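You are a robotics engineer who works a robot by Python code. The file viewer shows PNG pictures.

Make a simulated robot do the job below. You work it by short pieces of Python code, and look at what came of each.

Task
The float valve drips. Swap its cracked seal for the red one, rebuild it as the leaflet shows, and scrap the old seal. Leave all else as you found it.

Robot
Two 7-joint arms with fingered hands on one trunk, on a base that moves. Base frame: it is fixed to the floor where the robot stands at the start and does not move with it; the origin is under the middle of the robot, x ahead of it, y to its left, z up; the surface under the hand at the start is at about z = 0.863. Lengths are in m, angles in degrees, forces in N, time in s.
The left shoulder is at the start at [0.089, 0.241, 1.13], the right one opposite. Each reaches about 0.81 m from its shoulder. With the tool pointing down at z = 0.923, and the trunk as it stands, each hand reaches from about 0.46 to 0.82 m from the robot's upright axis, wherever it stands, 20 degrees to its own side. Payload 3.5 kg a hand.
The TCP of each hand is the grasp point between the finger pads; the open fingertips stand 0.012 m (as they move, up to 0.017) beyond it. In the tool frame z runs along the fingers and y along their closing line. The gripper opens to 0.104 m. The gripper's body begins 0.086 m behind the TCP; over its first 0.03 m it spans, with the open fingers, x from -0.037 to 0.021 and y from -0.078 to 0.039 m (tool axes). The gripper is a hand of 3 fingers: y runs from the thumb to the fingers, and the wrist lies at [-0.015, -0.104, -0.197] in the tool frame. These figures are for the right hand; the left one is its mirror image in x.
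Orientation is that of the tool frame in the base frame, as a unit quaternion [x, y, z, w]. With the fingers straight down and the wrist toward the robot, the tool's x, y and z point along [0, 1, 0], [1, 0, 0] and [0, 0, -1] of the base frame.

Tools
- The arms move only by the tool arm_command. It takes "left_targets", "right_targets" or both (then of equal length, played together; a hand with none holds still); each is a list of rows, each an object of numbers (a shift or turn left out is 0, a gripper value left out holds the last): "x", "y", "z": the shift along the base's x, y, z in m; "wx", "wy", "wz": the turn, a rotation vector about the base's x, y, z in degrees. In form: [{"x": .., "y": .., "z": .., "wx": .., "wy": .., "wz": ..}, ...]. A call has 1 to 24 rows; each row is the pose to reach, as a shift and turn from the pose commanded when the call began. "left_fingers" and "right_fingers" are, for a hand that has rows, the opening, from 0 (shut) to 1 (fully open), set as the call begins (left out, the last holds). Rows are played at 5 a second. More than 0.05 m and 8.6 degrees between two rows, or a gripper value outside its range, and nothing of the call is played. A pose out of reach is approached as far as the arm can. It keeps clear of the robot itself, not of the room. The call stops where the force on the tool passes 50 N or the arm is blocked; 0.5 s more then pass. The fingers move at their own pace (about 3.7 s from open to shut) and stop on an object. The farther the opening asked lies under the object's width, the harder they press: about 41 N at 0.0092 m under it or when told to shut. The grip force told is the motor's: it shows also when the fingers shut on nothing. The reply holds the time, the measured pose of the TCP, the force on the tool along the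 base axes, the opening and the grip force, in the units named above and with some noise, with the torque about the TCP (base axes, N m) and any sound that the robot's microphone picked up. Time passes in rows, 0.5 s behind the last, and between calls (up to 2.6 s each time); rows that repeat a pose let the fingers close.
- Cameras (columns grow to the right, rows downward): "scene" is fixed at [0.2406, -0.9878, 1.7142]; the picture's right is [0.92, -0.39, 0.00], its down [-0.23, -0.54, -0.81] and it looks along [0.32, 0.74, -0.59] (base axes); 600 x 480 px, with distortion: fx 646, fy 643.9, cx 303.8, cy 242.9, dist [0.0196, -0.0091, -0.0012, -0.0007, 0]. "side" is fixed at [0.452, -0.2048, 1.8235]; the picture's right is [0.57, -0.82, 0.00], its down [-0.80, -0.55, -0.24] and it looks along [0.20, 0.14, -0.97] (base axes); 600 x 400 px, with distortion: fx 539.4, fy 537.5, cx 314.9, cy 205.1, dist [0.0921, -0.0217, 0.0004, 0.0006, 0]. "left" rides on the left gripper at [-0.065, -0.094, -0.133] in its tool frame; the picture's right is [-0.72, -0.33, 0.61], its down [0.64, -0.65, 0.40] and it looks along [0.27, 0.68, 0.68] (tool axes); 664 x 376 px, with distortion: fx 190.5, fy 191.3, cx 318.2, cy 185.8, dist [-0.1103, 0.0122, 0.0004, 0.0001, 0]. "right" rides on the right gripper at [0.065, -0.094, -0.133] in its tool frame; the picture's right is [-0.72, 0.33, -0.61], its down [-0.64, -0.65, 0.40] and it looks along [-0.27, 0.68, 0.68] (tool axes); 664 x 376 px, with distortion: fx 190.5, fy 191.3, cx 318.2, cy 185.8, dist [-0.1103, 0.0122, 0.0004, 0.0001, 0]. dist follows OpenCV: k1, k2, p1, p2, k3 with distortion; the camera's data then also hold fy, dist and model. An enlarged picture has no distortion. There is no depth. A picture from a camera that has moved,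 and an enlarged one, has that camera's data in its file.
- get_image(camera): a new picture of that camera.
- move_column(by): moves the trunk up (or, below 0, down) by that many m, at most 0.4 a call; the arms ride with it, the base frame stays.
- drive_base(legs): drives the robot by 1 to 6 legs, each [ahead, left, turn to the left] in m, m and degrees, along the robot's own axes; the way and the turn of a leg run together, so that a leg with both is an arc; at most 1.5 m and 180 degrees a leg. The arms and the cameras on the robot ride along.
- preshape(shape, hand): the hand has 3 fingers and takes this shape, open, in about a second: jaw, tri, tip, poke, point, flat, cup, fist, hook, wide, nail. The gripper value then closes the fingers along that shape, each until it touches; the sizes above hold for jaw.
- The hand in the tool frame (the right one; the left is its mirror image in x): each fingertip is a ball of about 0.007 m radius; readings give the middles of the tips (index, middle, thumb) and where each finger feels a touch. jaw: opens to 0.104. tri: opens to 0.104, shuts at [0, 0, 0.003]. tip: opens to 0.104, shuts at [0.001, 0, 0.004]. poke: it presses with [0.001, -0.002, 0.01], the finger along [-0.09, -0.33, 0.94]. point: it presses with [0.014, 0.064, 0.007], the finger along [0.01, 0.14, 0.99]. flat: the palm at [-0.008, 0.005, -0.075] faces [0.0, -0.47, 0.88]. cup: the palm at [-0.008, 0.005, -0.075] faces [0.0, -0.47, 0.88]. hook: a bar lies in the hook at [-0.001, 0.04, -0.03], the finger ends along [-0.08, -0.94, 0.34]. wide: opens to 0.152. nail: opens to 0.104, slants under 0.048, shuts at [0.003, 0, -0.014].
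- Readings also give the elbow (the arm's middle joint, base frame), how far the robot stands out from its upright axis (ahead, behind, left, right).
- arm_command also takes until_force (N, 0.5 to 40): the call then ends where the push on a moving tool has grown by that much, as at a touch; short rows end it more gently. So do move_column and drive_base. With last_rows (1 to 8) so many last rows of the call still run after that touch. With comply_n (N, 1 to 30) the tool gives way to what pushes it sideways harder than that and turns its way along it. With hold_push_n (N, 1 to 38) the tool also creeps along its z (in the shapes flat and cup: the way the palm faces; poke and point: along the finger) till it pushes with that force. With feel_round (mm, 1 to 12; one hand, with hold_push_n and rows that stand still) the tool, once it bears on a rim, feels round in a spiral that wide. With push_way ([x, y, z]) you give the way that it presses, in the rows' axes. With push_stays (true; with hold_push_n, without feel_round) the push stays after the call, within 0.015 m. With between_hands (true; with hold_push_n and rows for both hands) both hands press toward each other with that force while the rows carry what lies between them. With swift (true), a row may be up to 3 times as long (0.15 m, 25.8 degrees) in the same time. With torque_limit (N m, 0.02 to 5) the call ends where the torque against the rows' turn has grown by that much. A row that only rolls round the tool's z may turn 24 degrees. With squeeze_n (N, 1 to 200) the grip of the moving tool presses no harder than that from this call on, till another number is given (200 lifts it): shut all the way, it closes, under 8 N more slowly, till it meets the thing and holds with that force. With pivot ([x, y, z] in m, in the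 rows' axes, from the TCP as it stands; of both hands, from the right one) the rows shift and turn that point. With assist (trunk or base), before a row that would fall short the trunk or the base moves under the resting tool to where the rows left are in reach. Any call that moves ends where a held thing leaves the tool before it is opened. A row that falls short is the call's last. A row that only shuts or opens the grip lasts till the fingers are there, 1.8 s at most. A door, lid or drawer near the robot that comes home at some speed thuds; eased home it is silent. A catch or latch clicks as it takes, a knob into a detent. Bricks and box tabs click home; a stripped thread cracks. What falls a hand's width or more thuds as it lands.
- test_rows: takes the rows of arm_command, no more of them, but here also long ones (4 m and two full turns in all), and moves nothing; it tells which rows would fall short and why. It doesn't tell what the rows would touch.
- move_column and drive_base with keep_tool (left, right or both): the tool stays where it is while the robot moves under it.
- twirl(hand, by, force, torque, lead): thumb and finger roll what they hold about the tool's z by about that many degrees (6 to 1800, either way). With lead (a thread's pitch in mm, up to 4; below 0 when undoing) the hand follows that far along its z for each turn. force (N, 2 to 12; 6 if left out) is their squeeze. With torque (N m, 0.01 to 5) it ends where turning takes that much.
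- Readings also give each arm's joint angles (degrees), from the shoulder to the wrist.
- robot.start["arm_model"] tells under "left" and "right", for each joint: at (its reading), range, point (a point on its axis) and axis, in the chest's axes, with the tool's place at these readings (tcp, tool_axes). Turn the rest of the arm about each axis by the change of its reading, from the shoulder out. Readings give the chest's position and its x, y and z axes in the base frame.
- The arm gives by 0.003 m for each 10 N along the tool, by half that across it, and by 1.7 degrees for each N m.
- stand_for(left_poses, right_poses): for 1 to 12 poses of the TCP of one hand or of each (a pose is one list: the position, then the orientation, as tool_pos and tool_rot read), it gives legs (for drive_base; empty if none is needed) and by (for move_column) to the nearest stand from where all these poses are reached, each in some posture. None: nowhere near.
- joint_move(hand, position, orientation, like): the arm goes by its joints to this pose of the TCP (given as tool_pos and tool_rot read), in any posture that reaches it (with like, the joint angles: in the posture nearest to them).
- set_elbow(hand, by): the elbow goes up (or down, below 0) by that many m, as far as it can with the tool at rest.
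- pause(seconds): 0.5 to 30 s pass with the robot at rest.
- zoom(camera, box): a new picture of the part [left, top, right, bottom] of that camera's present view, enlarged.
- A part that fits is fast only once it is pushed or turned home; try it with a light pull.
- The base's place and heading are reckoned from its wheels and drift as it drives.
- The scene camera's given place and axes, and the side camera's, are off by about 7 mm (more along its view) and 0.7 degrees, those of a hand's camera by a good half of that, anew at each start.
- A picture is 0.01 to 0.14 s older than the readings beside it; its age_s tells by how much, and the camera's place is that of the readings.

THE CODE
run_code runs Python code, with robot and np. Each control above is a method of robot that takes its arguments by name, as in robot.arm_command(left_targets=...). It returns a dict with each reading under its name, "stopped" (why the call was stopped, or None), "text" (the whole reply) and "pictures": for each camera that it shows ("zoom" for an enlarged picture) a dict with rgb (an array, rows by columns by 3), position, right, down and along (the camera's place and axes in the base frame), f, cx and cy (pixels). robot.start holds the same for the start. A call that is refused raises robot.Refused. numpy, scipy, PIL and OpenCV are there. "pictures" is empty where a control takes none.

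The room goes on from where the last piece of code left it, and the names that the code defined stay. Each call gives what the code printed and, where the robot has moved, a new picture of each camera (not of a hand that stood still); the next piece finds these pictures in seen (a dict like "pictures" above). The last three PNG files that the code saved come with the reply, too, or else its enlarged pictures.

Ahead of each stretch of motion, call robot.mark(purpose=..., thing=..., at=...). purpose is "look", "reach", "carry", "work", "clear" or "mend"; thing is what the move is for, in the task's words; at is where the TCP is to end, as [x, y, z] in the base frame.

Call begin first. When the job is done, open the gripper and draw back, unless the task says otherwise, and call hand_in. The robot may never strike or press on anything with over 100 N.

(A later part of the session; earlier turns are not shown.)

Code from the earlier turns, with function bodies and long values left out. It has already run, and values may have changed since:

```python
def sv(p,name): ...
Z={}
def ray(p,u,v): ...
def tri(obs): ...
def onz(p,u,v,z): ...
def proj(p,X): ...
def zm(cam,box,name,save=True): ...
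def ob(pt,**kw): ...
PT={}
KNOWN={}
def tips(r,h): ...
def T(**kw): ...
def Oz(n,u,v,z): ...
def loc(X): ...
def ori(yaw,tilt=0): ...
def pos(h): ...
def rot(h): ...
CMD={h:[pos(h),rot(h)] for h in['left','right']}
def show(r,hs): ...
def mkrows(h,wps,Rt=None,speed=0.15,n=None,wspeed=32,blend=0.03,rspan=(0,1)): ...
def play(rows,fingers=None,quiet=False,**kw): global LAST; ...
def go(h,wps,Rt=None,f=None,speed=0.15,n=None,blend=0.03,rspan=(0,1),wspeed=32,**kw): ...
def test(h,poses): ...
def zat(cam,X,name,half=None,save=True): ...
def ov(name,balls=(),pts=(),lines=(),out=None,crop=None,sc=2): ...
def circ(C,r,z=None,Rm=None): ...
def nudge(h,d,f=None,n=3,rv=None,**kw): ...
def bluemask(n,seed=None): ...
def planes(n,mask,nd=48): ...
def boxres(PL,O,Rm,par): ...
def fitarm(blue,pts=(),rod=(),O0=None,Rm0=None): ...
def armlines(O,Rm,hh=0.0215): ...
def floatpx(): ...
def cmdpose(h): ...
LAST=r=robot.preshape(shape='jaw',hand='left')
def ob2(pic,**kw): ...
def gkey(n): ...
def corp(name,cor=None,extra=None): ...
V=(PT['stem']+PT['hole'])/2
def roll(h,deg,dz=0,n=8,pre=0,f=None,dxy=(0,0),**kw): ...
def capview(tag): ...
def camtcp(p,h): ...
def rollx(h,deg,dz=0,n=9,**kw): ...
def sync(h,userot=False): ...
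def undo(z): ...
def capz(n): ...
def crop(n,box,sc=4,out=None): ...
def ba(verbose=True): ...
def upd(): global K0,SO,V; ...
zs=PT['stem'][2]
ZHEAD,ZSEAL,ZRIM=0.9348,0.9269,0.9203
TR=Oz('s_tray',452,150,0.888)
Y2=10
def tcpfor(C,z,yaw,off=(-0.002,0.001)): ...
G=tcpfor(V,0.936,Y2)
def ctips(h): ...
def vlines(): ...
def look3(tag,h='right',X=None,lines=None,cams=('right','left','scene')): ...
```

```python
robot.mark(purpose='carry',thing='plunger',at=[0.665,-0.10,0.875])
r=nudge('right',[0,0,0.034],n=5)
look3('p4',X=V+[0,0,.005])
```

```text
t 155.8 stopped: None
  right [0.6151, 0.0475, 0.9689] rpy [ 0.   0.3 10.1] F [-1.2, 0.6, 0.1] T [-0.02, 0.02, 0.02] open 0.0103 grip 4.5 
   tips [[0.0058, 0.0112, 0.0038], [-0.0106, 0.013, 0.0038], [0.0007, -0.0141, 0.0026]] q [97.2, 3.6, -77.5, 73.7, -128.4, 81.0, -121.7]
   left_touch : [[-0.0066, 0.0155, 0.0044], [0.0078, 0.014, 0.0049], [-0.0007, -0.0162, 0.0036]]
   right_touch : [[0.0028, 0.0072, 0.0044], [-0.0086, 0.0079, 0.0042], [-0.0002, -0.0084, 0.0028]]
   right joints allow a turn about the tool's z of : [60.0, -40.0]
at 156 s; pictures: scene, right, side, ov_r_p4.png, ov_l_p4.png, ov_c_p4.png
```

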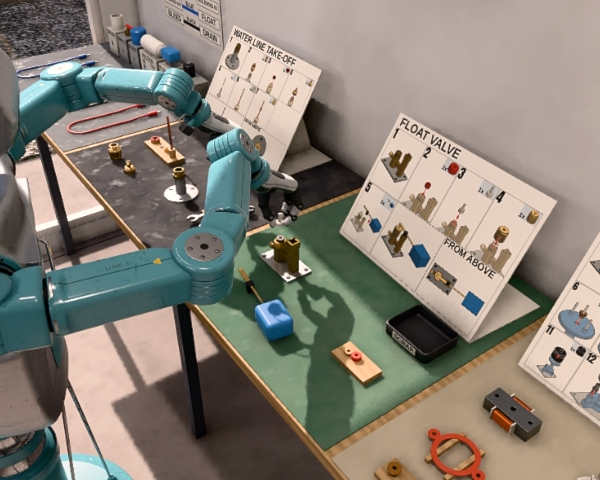

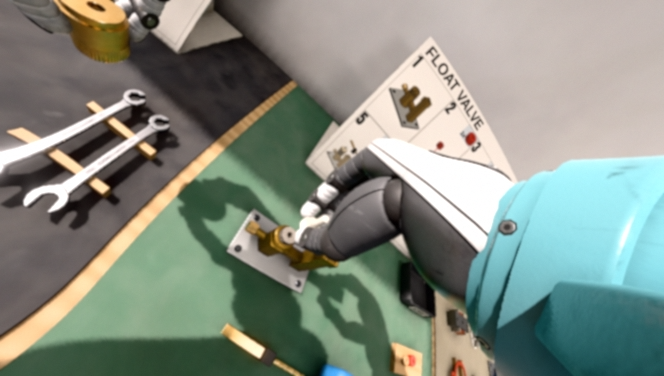

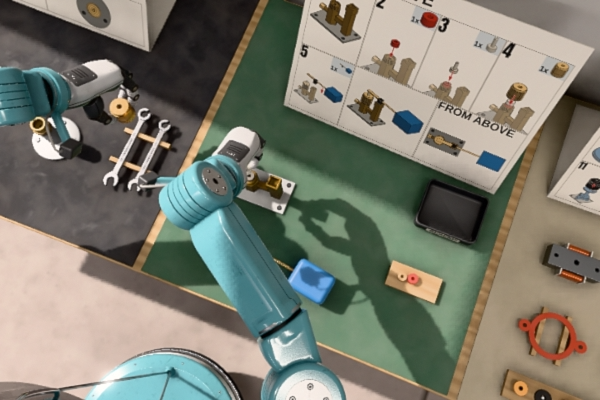

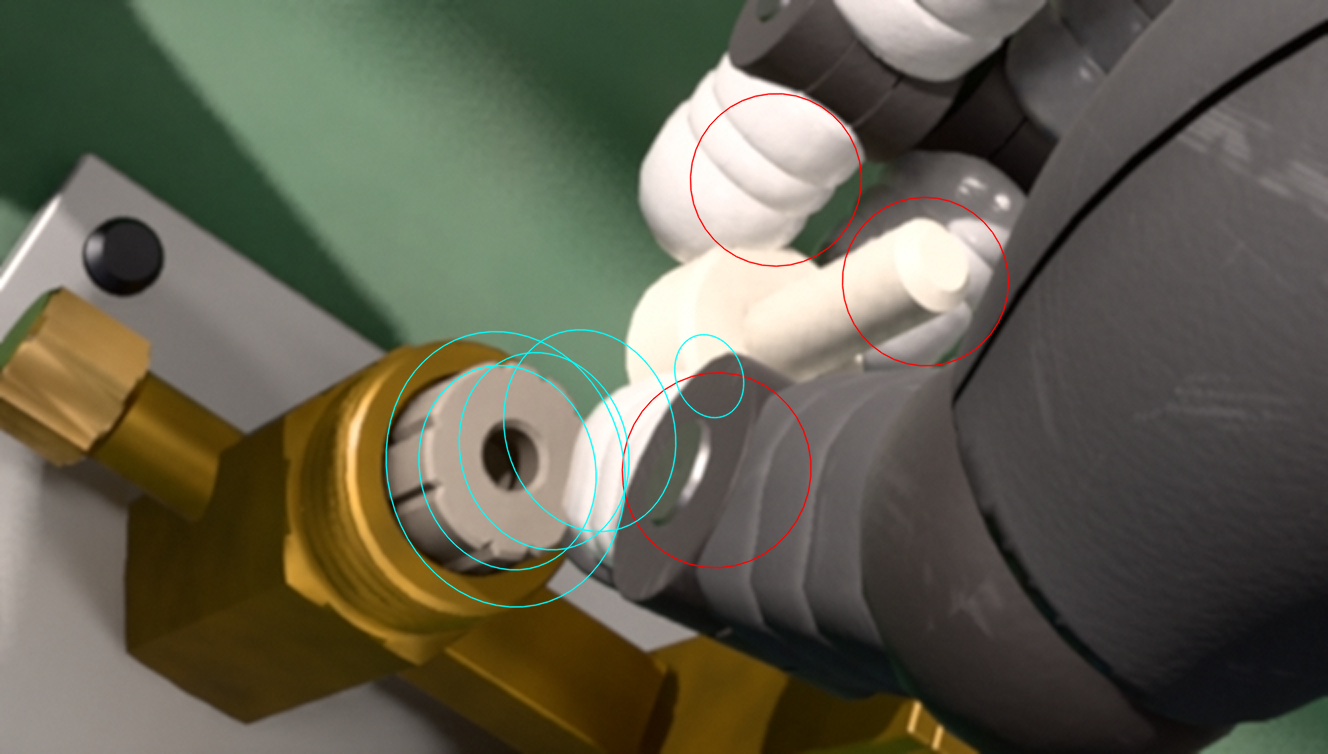

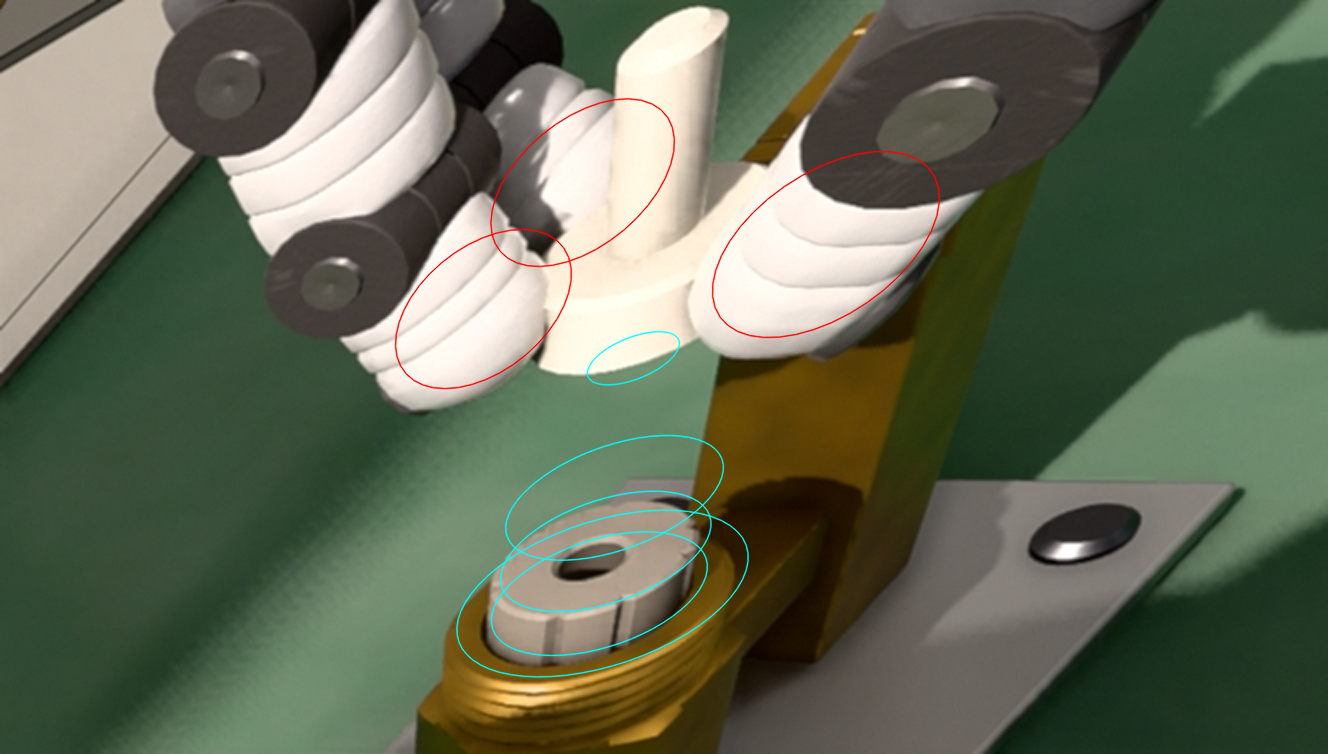

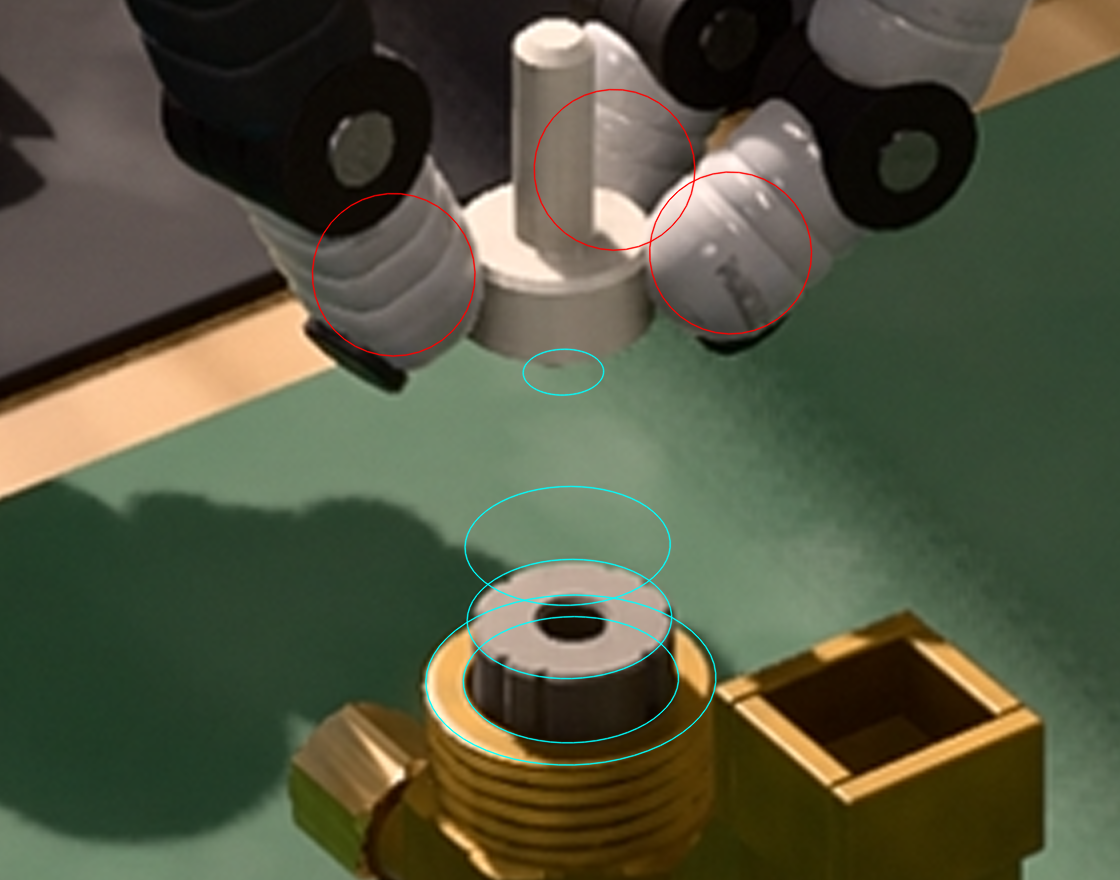

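```python
ob2('r_p2',sc4=(141,237),p4=(103,131),stem=(744,358))
ob2('r_p4',sc4=(126,254),p4=(90,152),sealtop=(514,455))
ob2('l_p4',sc2=(1086,529),p2=(1233,484),sealtop=(589,561))
ob2('l_p2',sc2=(1095,492),p2=(1243,448),stem=(624,322),so4=(743,120))
q=proj(corp('c_p4'),V+[0,0,.005]).astype(int);a,b=q[0]-140,q[1]-110
def cc(x,y,a=a,b=b): return (a+(x+.5)/4-.5,b+(y+.5)/4-.5)
def hh(x,y): return ((x+.5)/2-.5,(y+.5)/2-.5)
ob('sealtop',c_p4=cc(571,617));ob('so1',c_p4=cc(718,690));ob('so2',c_p4=cc(848,803));ob('so3',c_p4=cc(1042,719));ob('so4',c_p4=cc(908,611))
KNOWN['sealtop']=(np.array([.6173,.0457,.9269]),np.array([.0003,.0003,.0005]))
ba(['stem','sealtop','red','ring']);upd()
top=T(c_p4=cc(552,36),l_p4=hh(674,34),r_p4=hh(939,259));base=T(c_p4=cc(557,232),l_p4=hh(654,228),r_p4=hh(778,335))
print(top,base,CMD['right'][0]);print(CMD['right'][1].inv().apply(np.array([top[0],base[0]])-CMD['right'][0]))
crop('c_p4',[a+80,b,a+200,b+110],8)
RG=PT['ring']
for y in(25,35,45): test('right',[([RG[0],RG[1],.95],ori(y)),([RG[0],RG[1],.89],ori(y))])
zm('scene',[305,315,405,395],'c_b0',False);zm('side',[360,245,460,312],'s_b0',False)
def blines(): return [circ(PT['ring'],.003),circ(PT['ring'],.008),circ(PT['red'],.003),circ(PT['red'],.009),circ(PT['red'],.009,PT['b1'][2])]
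ov('c_b0',lines=blines(),crop=[190,150,390,310],sc=5);ov('s_b0',lines=blines(),crop=[190,120,390,270],sc=5)
```

```text
red [ 0.6344 -0.2834  0.8839] [0.7 0.7 1. ]
ring [ 0.6275 -0.2664  0.8808] [0.7 0.7 0.9]
sealtop [0.6173 0.0458 0.9268] [0.2 0.2 0.4]
stem [0.6172 0.0456 0.9544] [0.2 0.2 0.5]
side [ 5.1 -0.5  9.3] [-0.06 -0.21  0.29]
scene [-3.6 -2.1 -8. ] [-0.02 -0.2  -0.29]
left [-0.9 -1.9  1.2] [-0.26  0.07 -0.19]
right [ 2.8 -2.2  0.5] [ 0.13 -0.03  0.23]
rms 0.6210227543608233 [('stem', 'l_h3', array([ 0.1, -3.4]))]
[0.6173 0.0456 0.9405] [ 0.628  -0.001   0.9457] [ 0.628  -0.0012  0.9614]
(array([0.617 , 0.046 , 0.9884]), [0.1, 0.3, 0.3]) (array([0.6168, 0.0454, 0.9686]), [0.3, 0.6, 0.7]) [0.616  0.0475 0.9702]
[[-0.0017  0.0007 -0.0182]
 [-0.0022  0.0004  0.0016]]
every row is in reach
right fingertips at the last pose, as now bent (base frame): [[0.635, -0.256, 0.886], [0.644, -0.271, 0.886], [0.615, -0.272, 0.887]]
right hand would fall short: row 1, 2 (row 1: joint 7 at its end (1 is at the shoulder); short by 0.034 m and 3.0 degrees; another posture of the arm reaches the last pose; with assist the robot looks for a place from which the rows are in reach)
right fingertips at the last pose, as now bent (base frame): [[0.633, -0.255, 0.886], [0.645, -0.268, 0.886], [0.616, -0.275, 0.887]]
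right hand would fall short: row 1, 2 (row 1: joint 7 at its end (1 is at the shoulder); short by 0.076 m and 9.0 degrees; another posture of the arm reaches the last pose; with assist the robot looks for a place from which the rows are in reach)
right fingertips at the last pose, as now bent (base frame): [[0.631, -0.254, 0.886], [0.645, -0.265, 0.886], [0.618, -0.276, 0.887]]
at 156 s; pictures: scene, side, cr_c_p4.png, ov_c_b0.png, ov_s_b0.png
```

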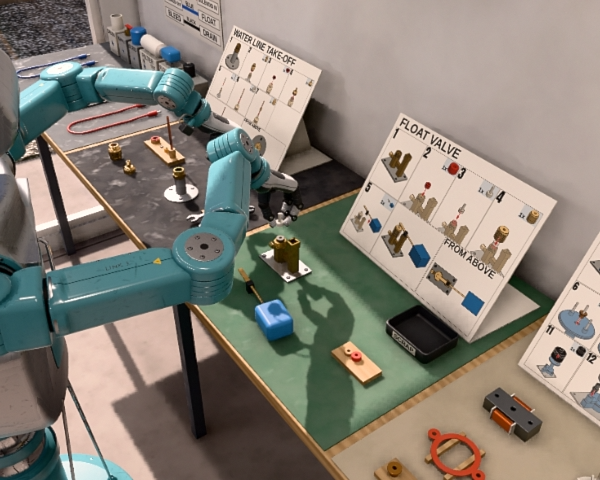

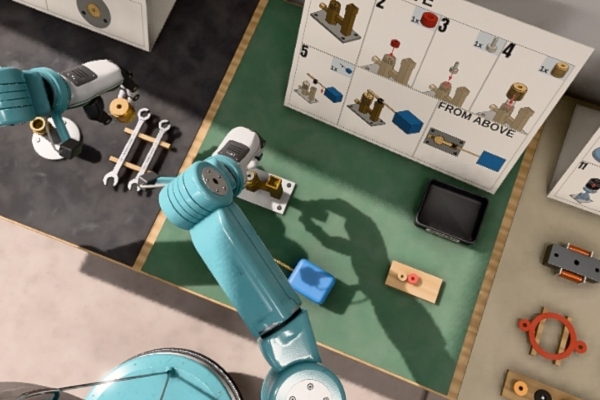

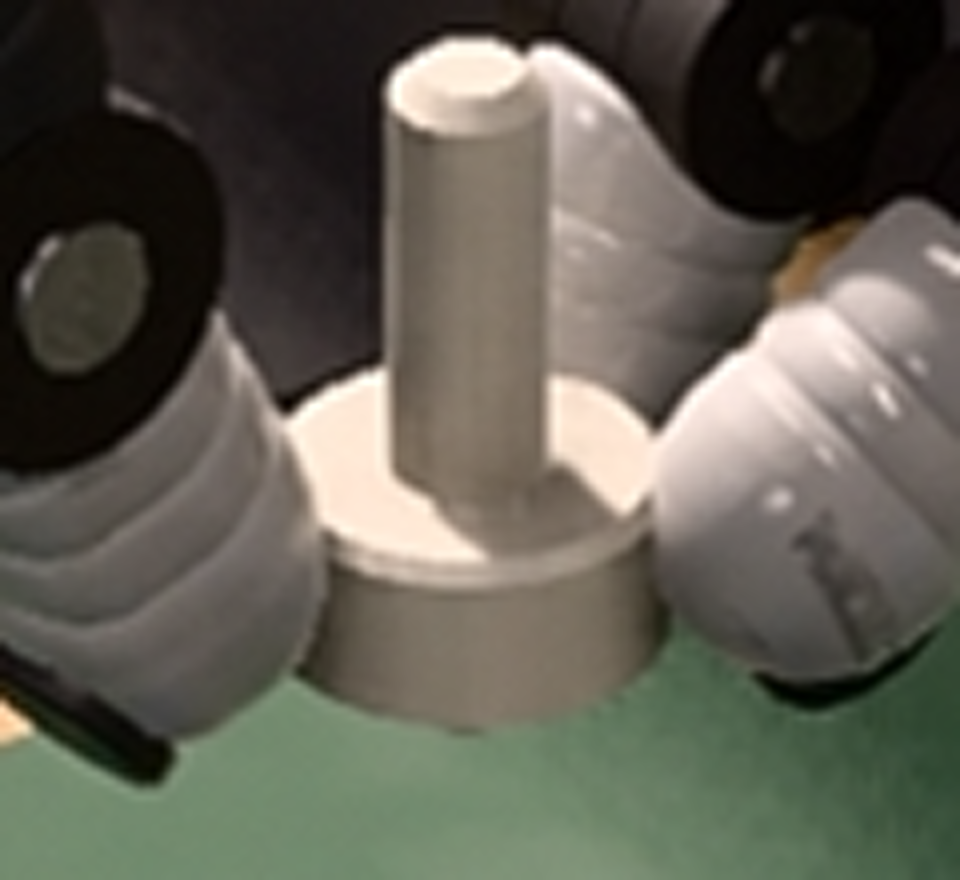

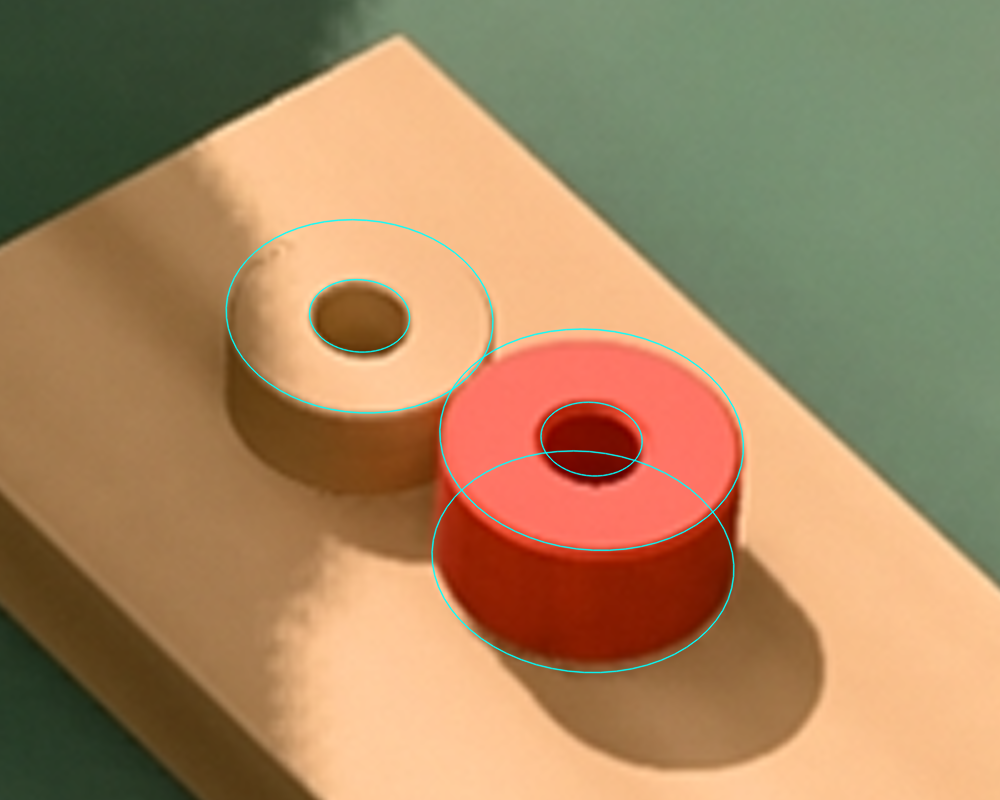

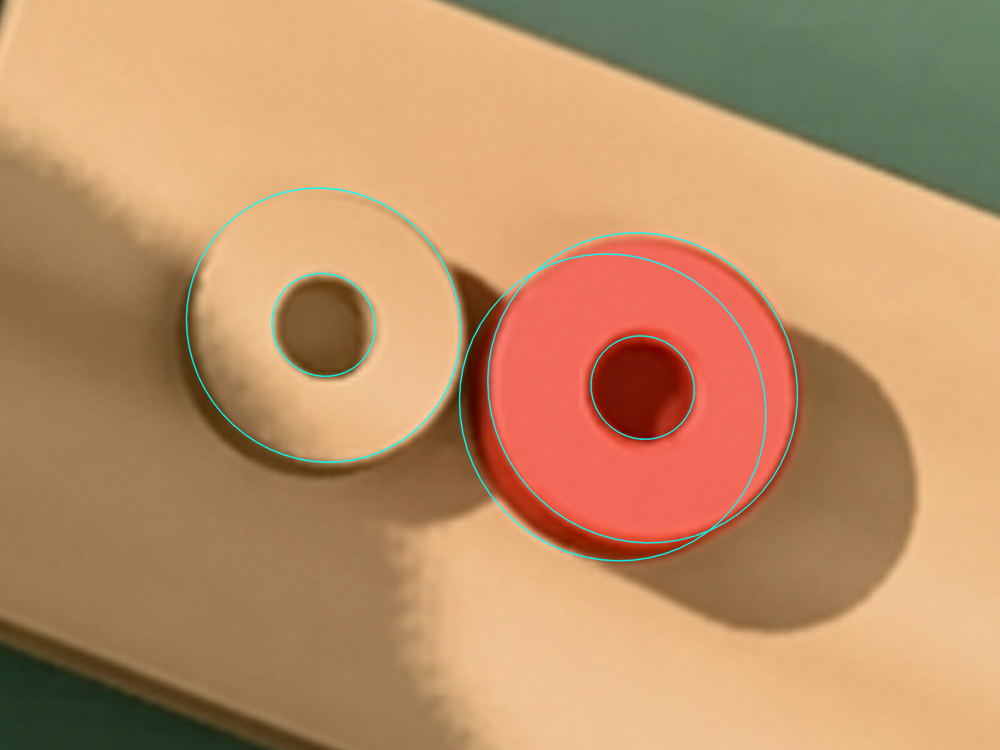

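```python
POFF=(-0.0022,0.0005)
G=tcpfor(RG,0.8995,25,POFF)
robot.mark(purpose='carry',thing='plunger',at=[float(G[0]),float(G[1]),0.890])
c=CMD['right'][0]
r=go('right',[c+[0,-0.03,0.008],[G[0],G[1],0.96],G],ori(25),speed=0.15,blend=0.05,rspan=(0,0.85))
def plines(h='right',off=None,zt=0.0016):
    off=off or POFF
    C=lambda z:CMD[h][0]+CMD[h][1].apply([off[0],off[1],z])
    return [circ(C(zt-.019),.0035),circ(C(zt),.009),circ(C(zt+.008),.009),circ(C(zt+.0128),.0025)]
look3('b1',X=RG+[0,0,.012],lines=blines()[:2]+plines(),cams=('right','side','scene'))
```

```text
t 159.5 stopped: None
  right [0.6253, -0.2642, 0.8996] rpy [ 0.2 -0.  24.9] F [-0.2, 0.2, 0.4] T [0.01, 0.02, 0.02] open 0.0103 grip 4.5 
   tips [[0.0058, 0.0112, 0.0038], [-0.0106, 0.013, 0.0038], [0.0007, -0.0141, 0.0026]] q [82.7, 50.5, -69.5, 87.6, -108.3, 59.2, -168.9]
   left_touch : [[-0.0062, 0.0166, 0.0047], [0.0081, 0.0139, 0.0036], [-0.0017, -0.0169, 0.0031]]
   right_touch : [[0.0033, 0.0071, 0.0038], [-0.008, 0.0081, 0.0041], [-0.0001, -0.0081, 0.003]]
   right joints allow a turn about the tool's z of : [140.0, 0.0]
at 159 s; pictures: scene, right, side, ov_r_b1.png, ov_s_b1.png, ov_c_b1.png
```

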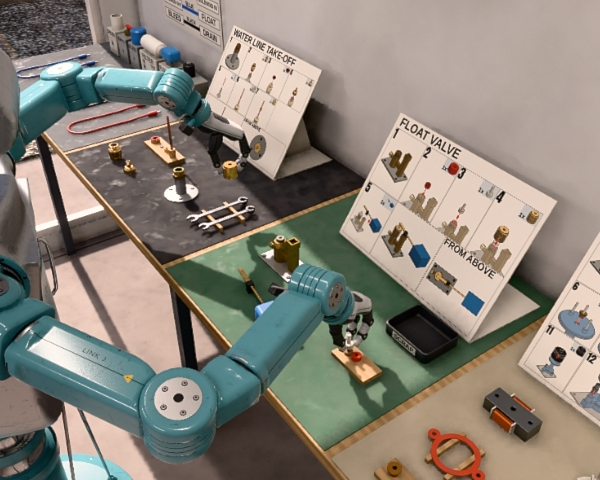

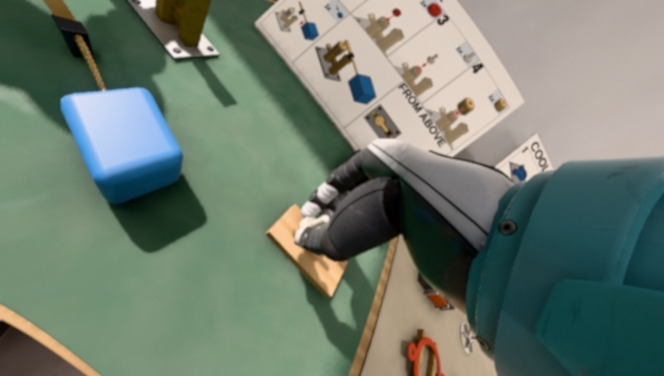

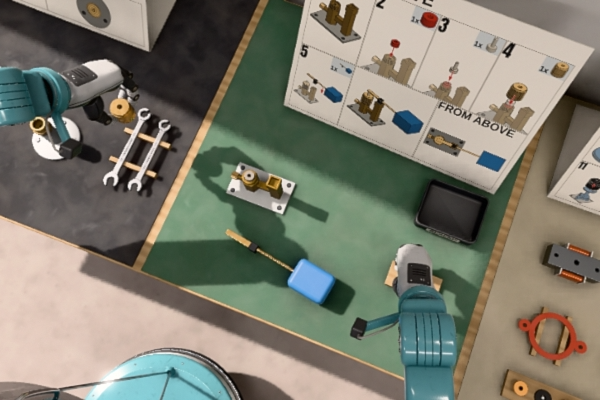

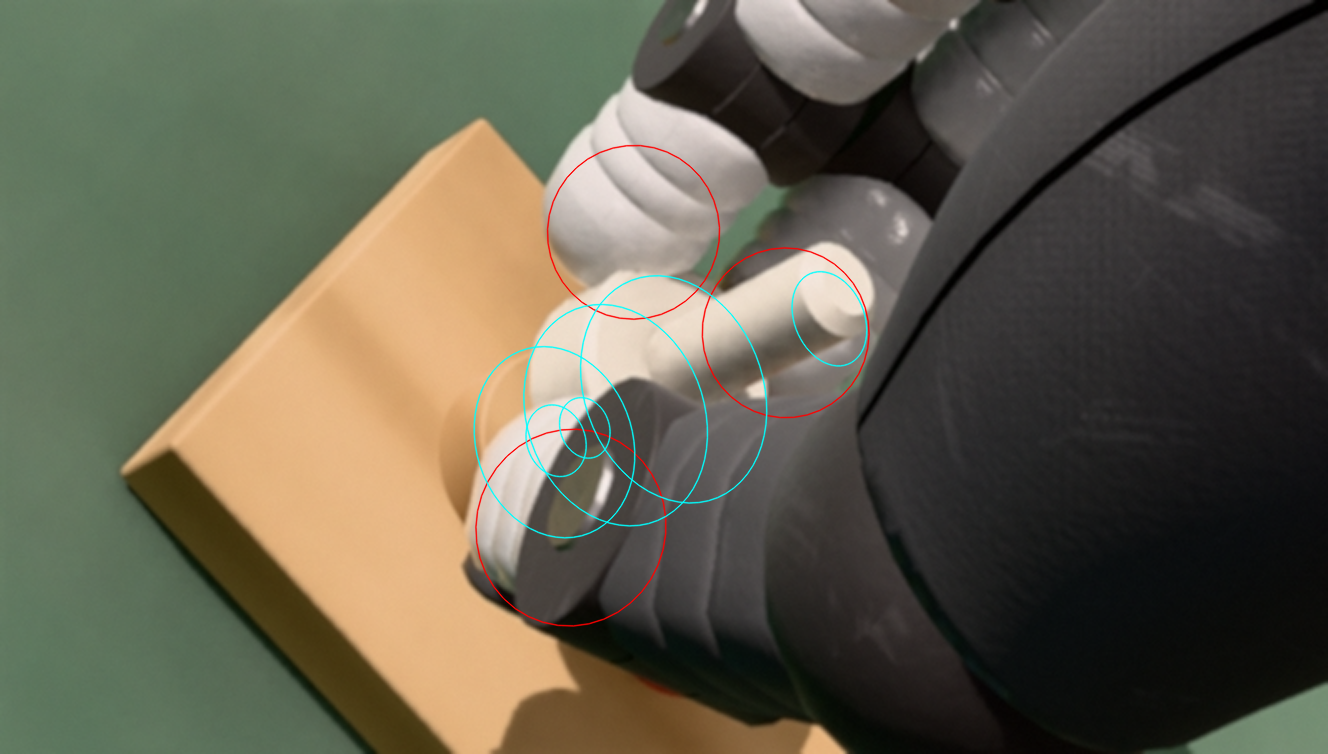

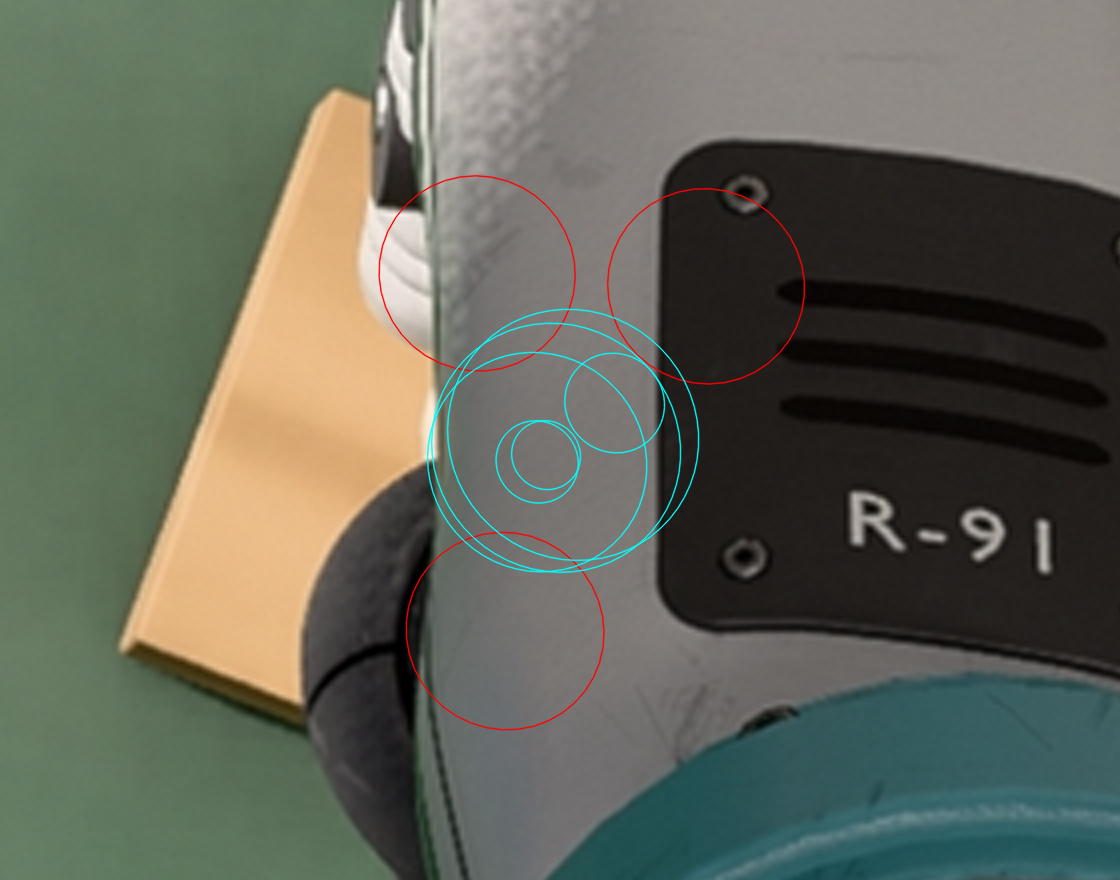

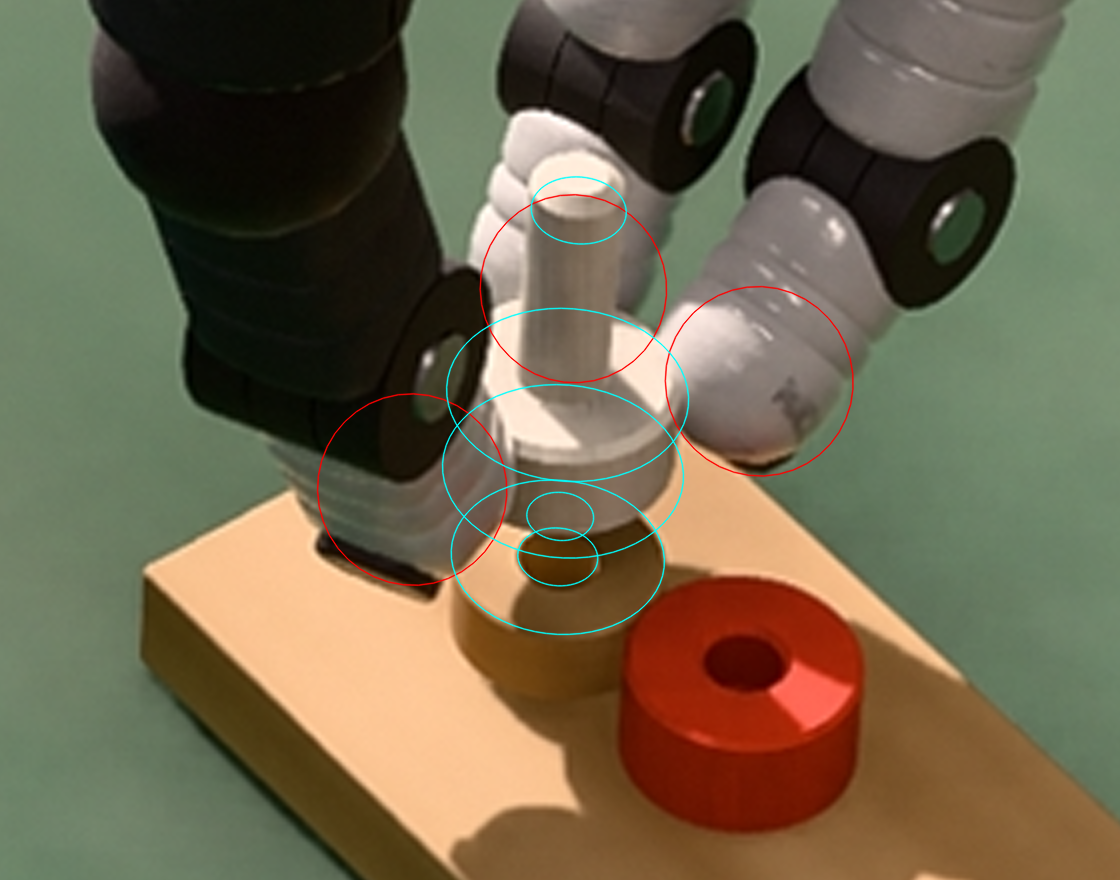

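```python
r=nudge('right',[-0.0008,-0.0016,-0.0035],n=2)
def plat(C,zb): return [circ(C,.0035,zb+.027),circ(C,.009,zb+.008),circ(C,.009,zb)]
look3('b2',X=RG+[0,0,.012],lines=blines()[:2]+plat(RG,CMD['right'][0][2]-.0096+.0008),cams=('right','side','scene'))
```

```text
t 160.2 stopped: None
  right [0.6254, -0.2665, 0.8962] rpy [ 0.1  0.1 24.9] F [-0.7, 0.8, 0.0] T [0.01, -0.03, 0.0] open 0.0103 grip 5.1 
   tips [[0.0058, 0.0112, 0.0038], [-0.0106, 0.013, 0.0038], [0.0007, -0.0141, 0.0026]] q [82.3, 50.7, -69.6, 87.4, -108.3, 58.7, -169.2]
   left_touch : [[-0.005, 0.0154, 0.0045], [0.0082, 0.0138, 0.0037], [-0.0002, -0.0177, 0.003]]
   right_touch : [[0.0037, 0.007, 0.0039], [-0.0071, 0.0084, 0.0037], [-0.0006, -0.0077, 0.0028]]
   right joints allow a turn about the tool's z of : [140.0, 0.0]
at 160 s; pictures: scene, right, side, ov_r_b2.png, ov_s_b2.png, ov_c_b2.png
```

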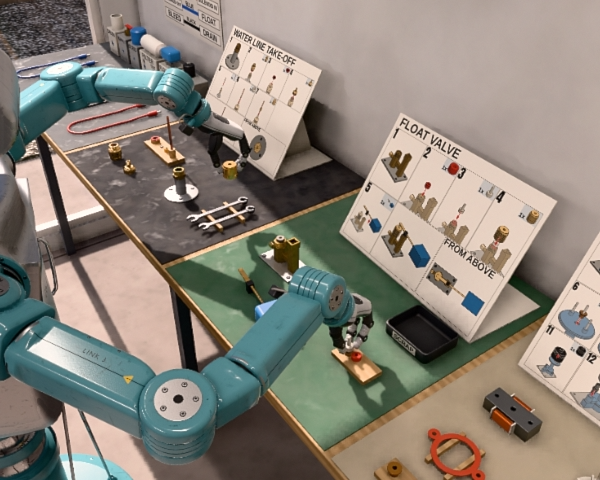

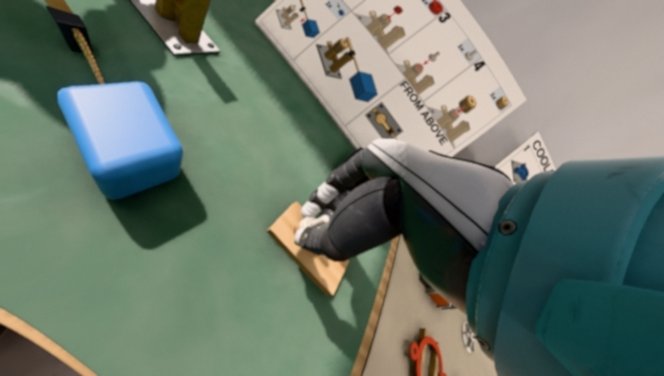

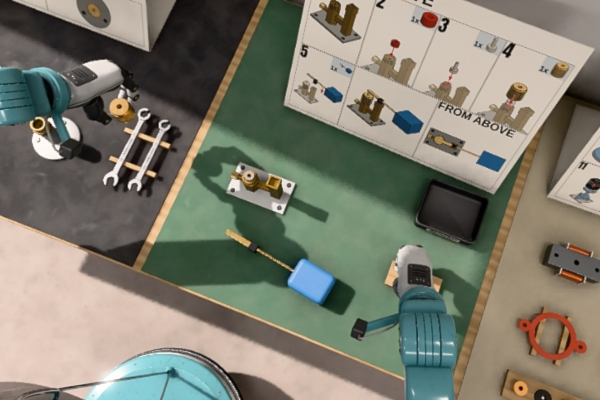

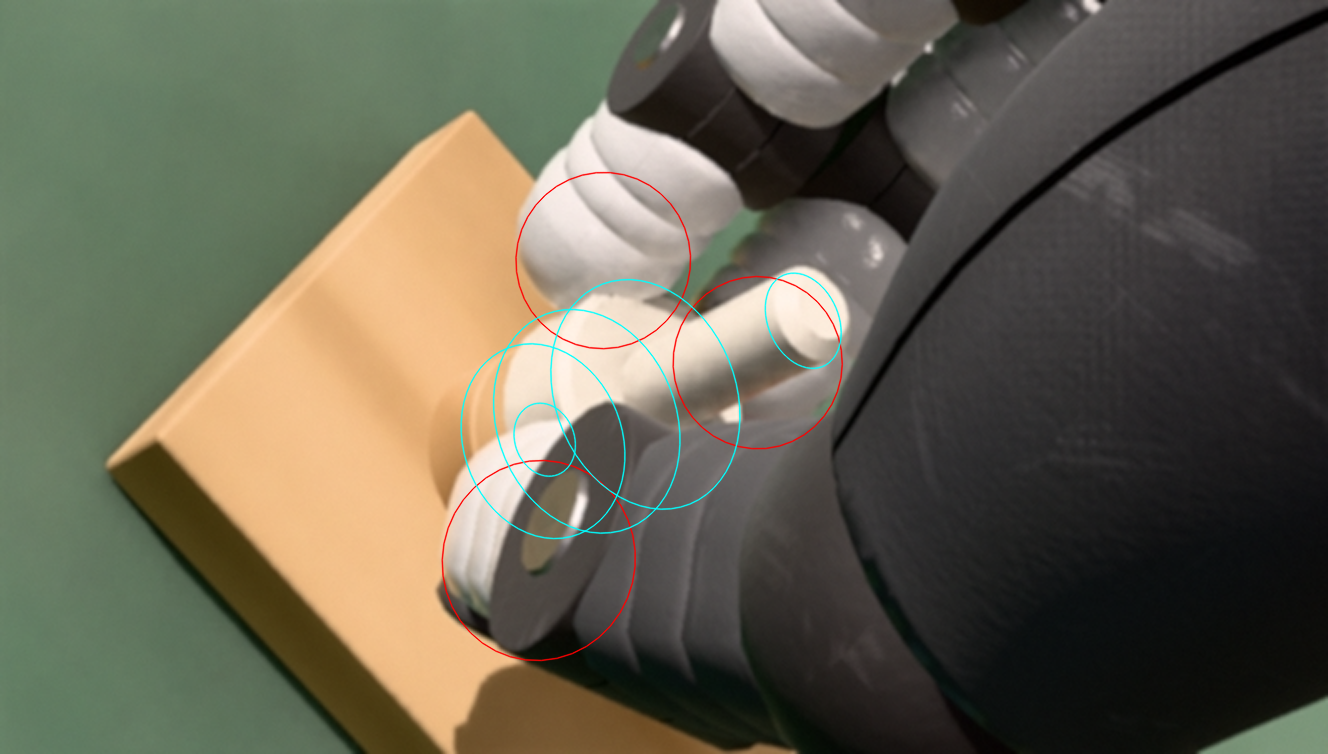

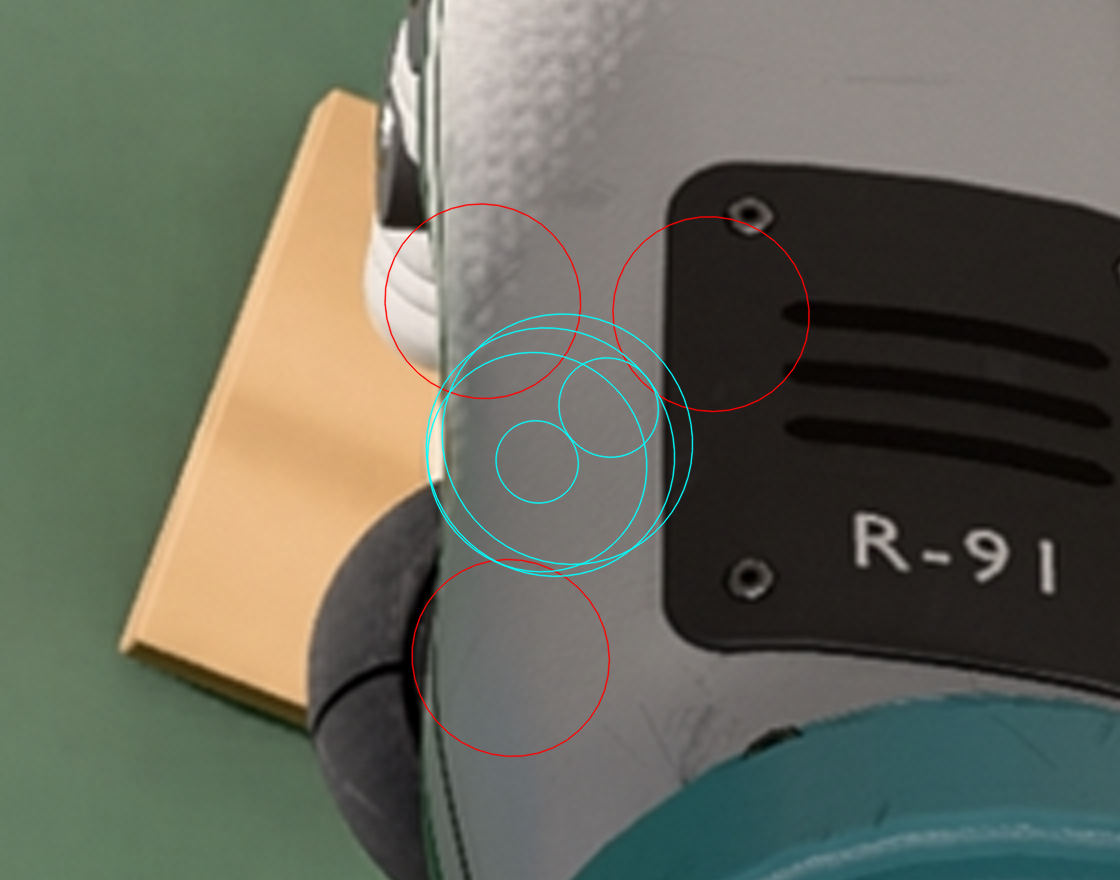

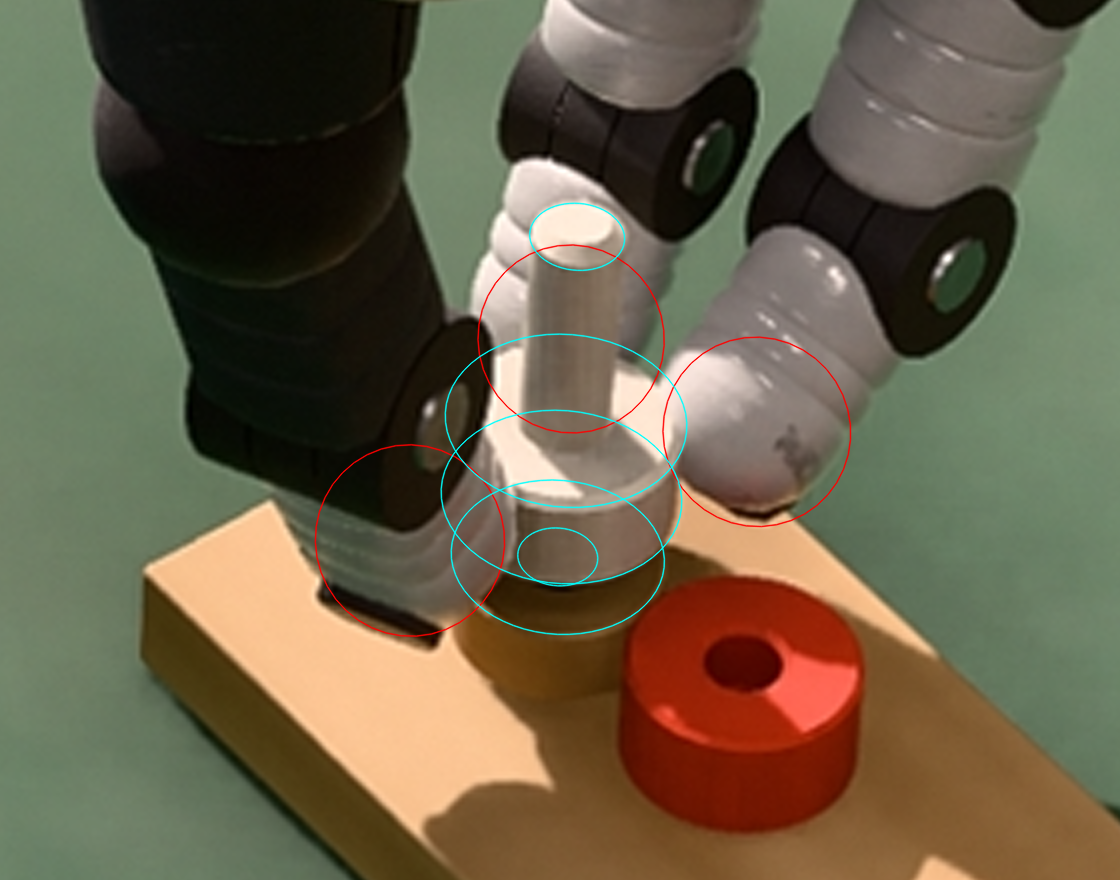

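```python
r=nudge('right',[0,0,-0.0063],n=5,until_force=3)
if r['stopped']: CMD['right'][1]=ori(25);sync('right')
look3('b3',X=RG+[0,0,.012],lines=blines()[:2]+plat(RG,RG[2]),cams=('right','scene'))
```

```text
t 161.4 stopped: None
  right [0.626, -0.2655, 0.89] rpy [ 0.2 -0.  24.9] F [-0.5, 1.8, 0.3] T [-0.02, -0.02, 0.01] open 0.0079 grip 4.8 
   tips [[0.0058, 0.0112, 0.0038], [-0.0106, 0.013, 0.0038], [-0.0008, -0.0146, 0.0044]] q [81.6, 50.6, -69.7, 87.2, -108.6, 57.9, -169.3]
   left_touch : [[-0.004, 0.0149, 0.0039], [0.0084, 0.0125, 0.0035], [-0.0003, -0.0169, 0.0022]]
   right_touch : [[0.0035, 0.0069, 0.0033], [-0.0081, 0.0081, 0.0038], [-0.0012, -0.0074, 0.0026]]
   right joints allow a turn about the tool's z of : [140.0, 0.0]
at 161 s; pictures: scene, right, side, ov_r_b3.png, ov_c_b3.png
```

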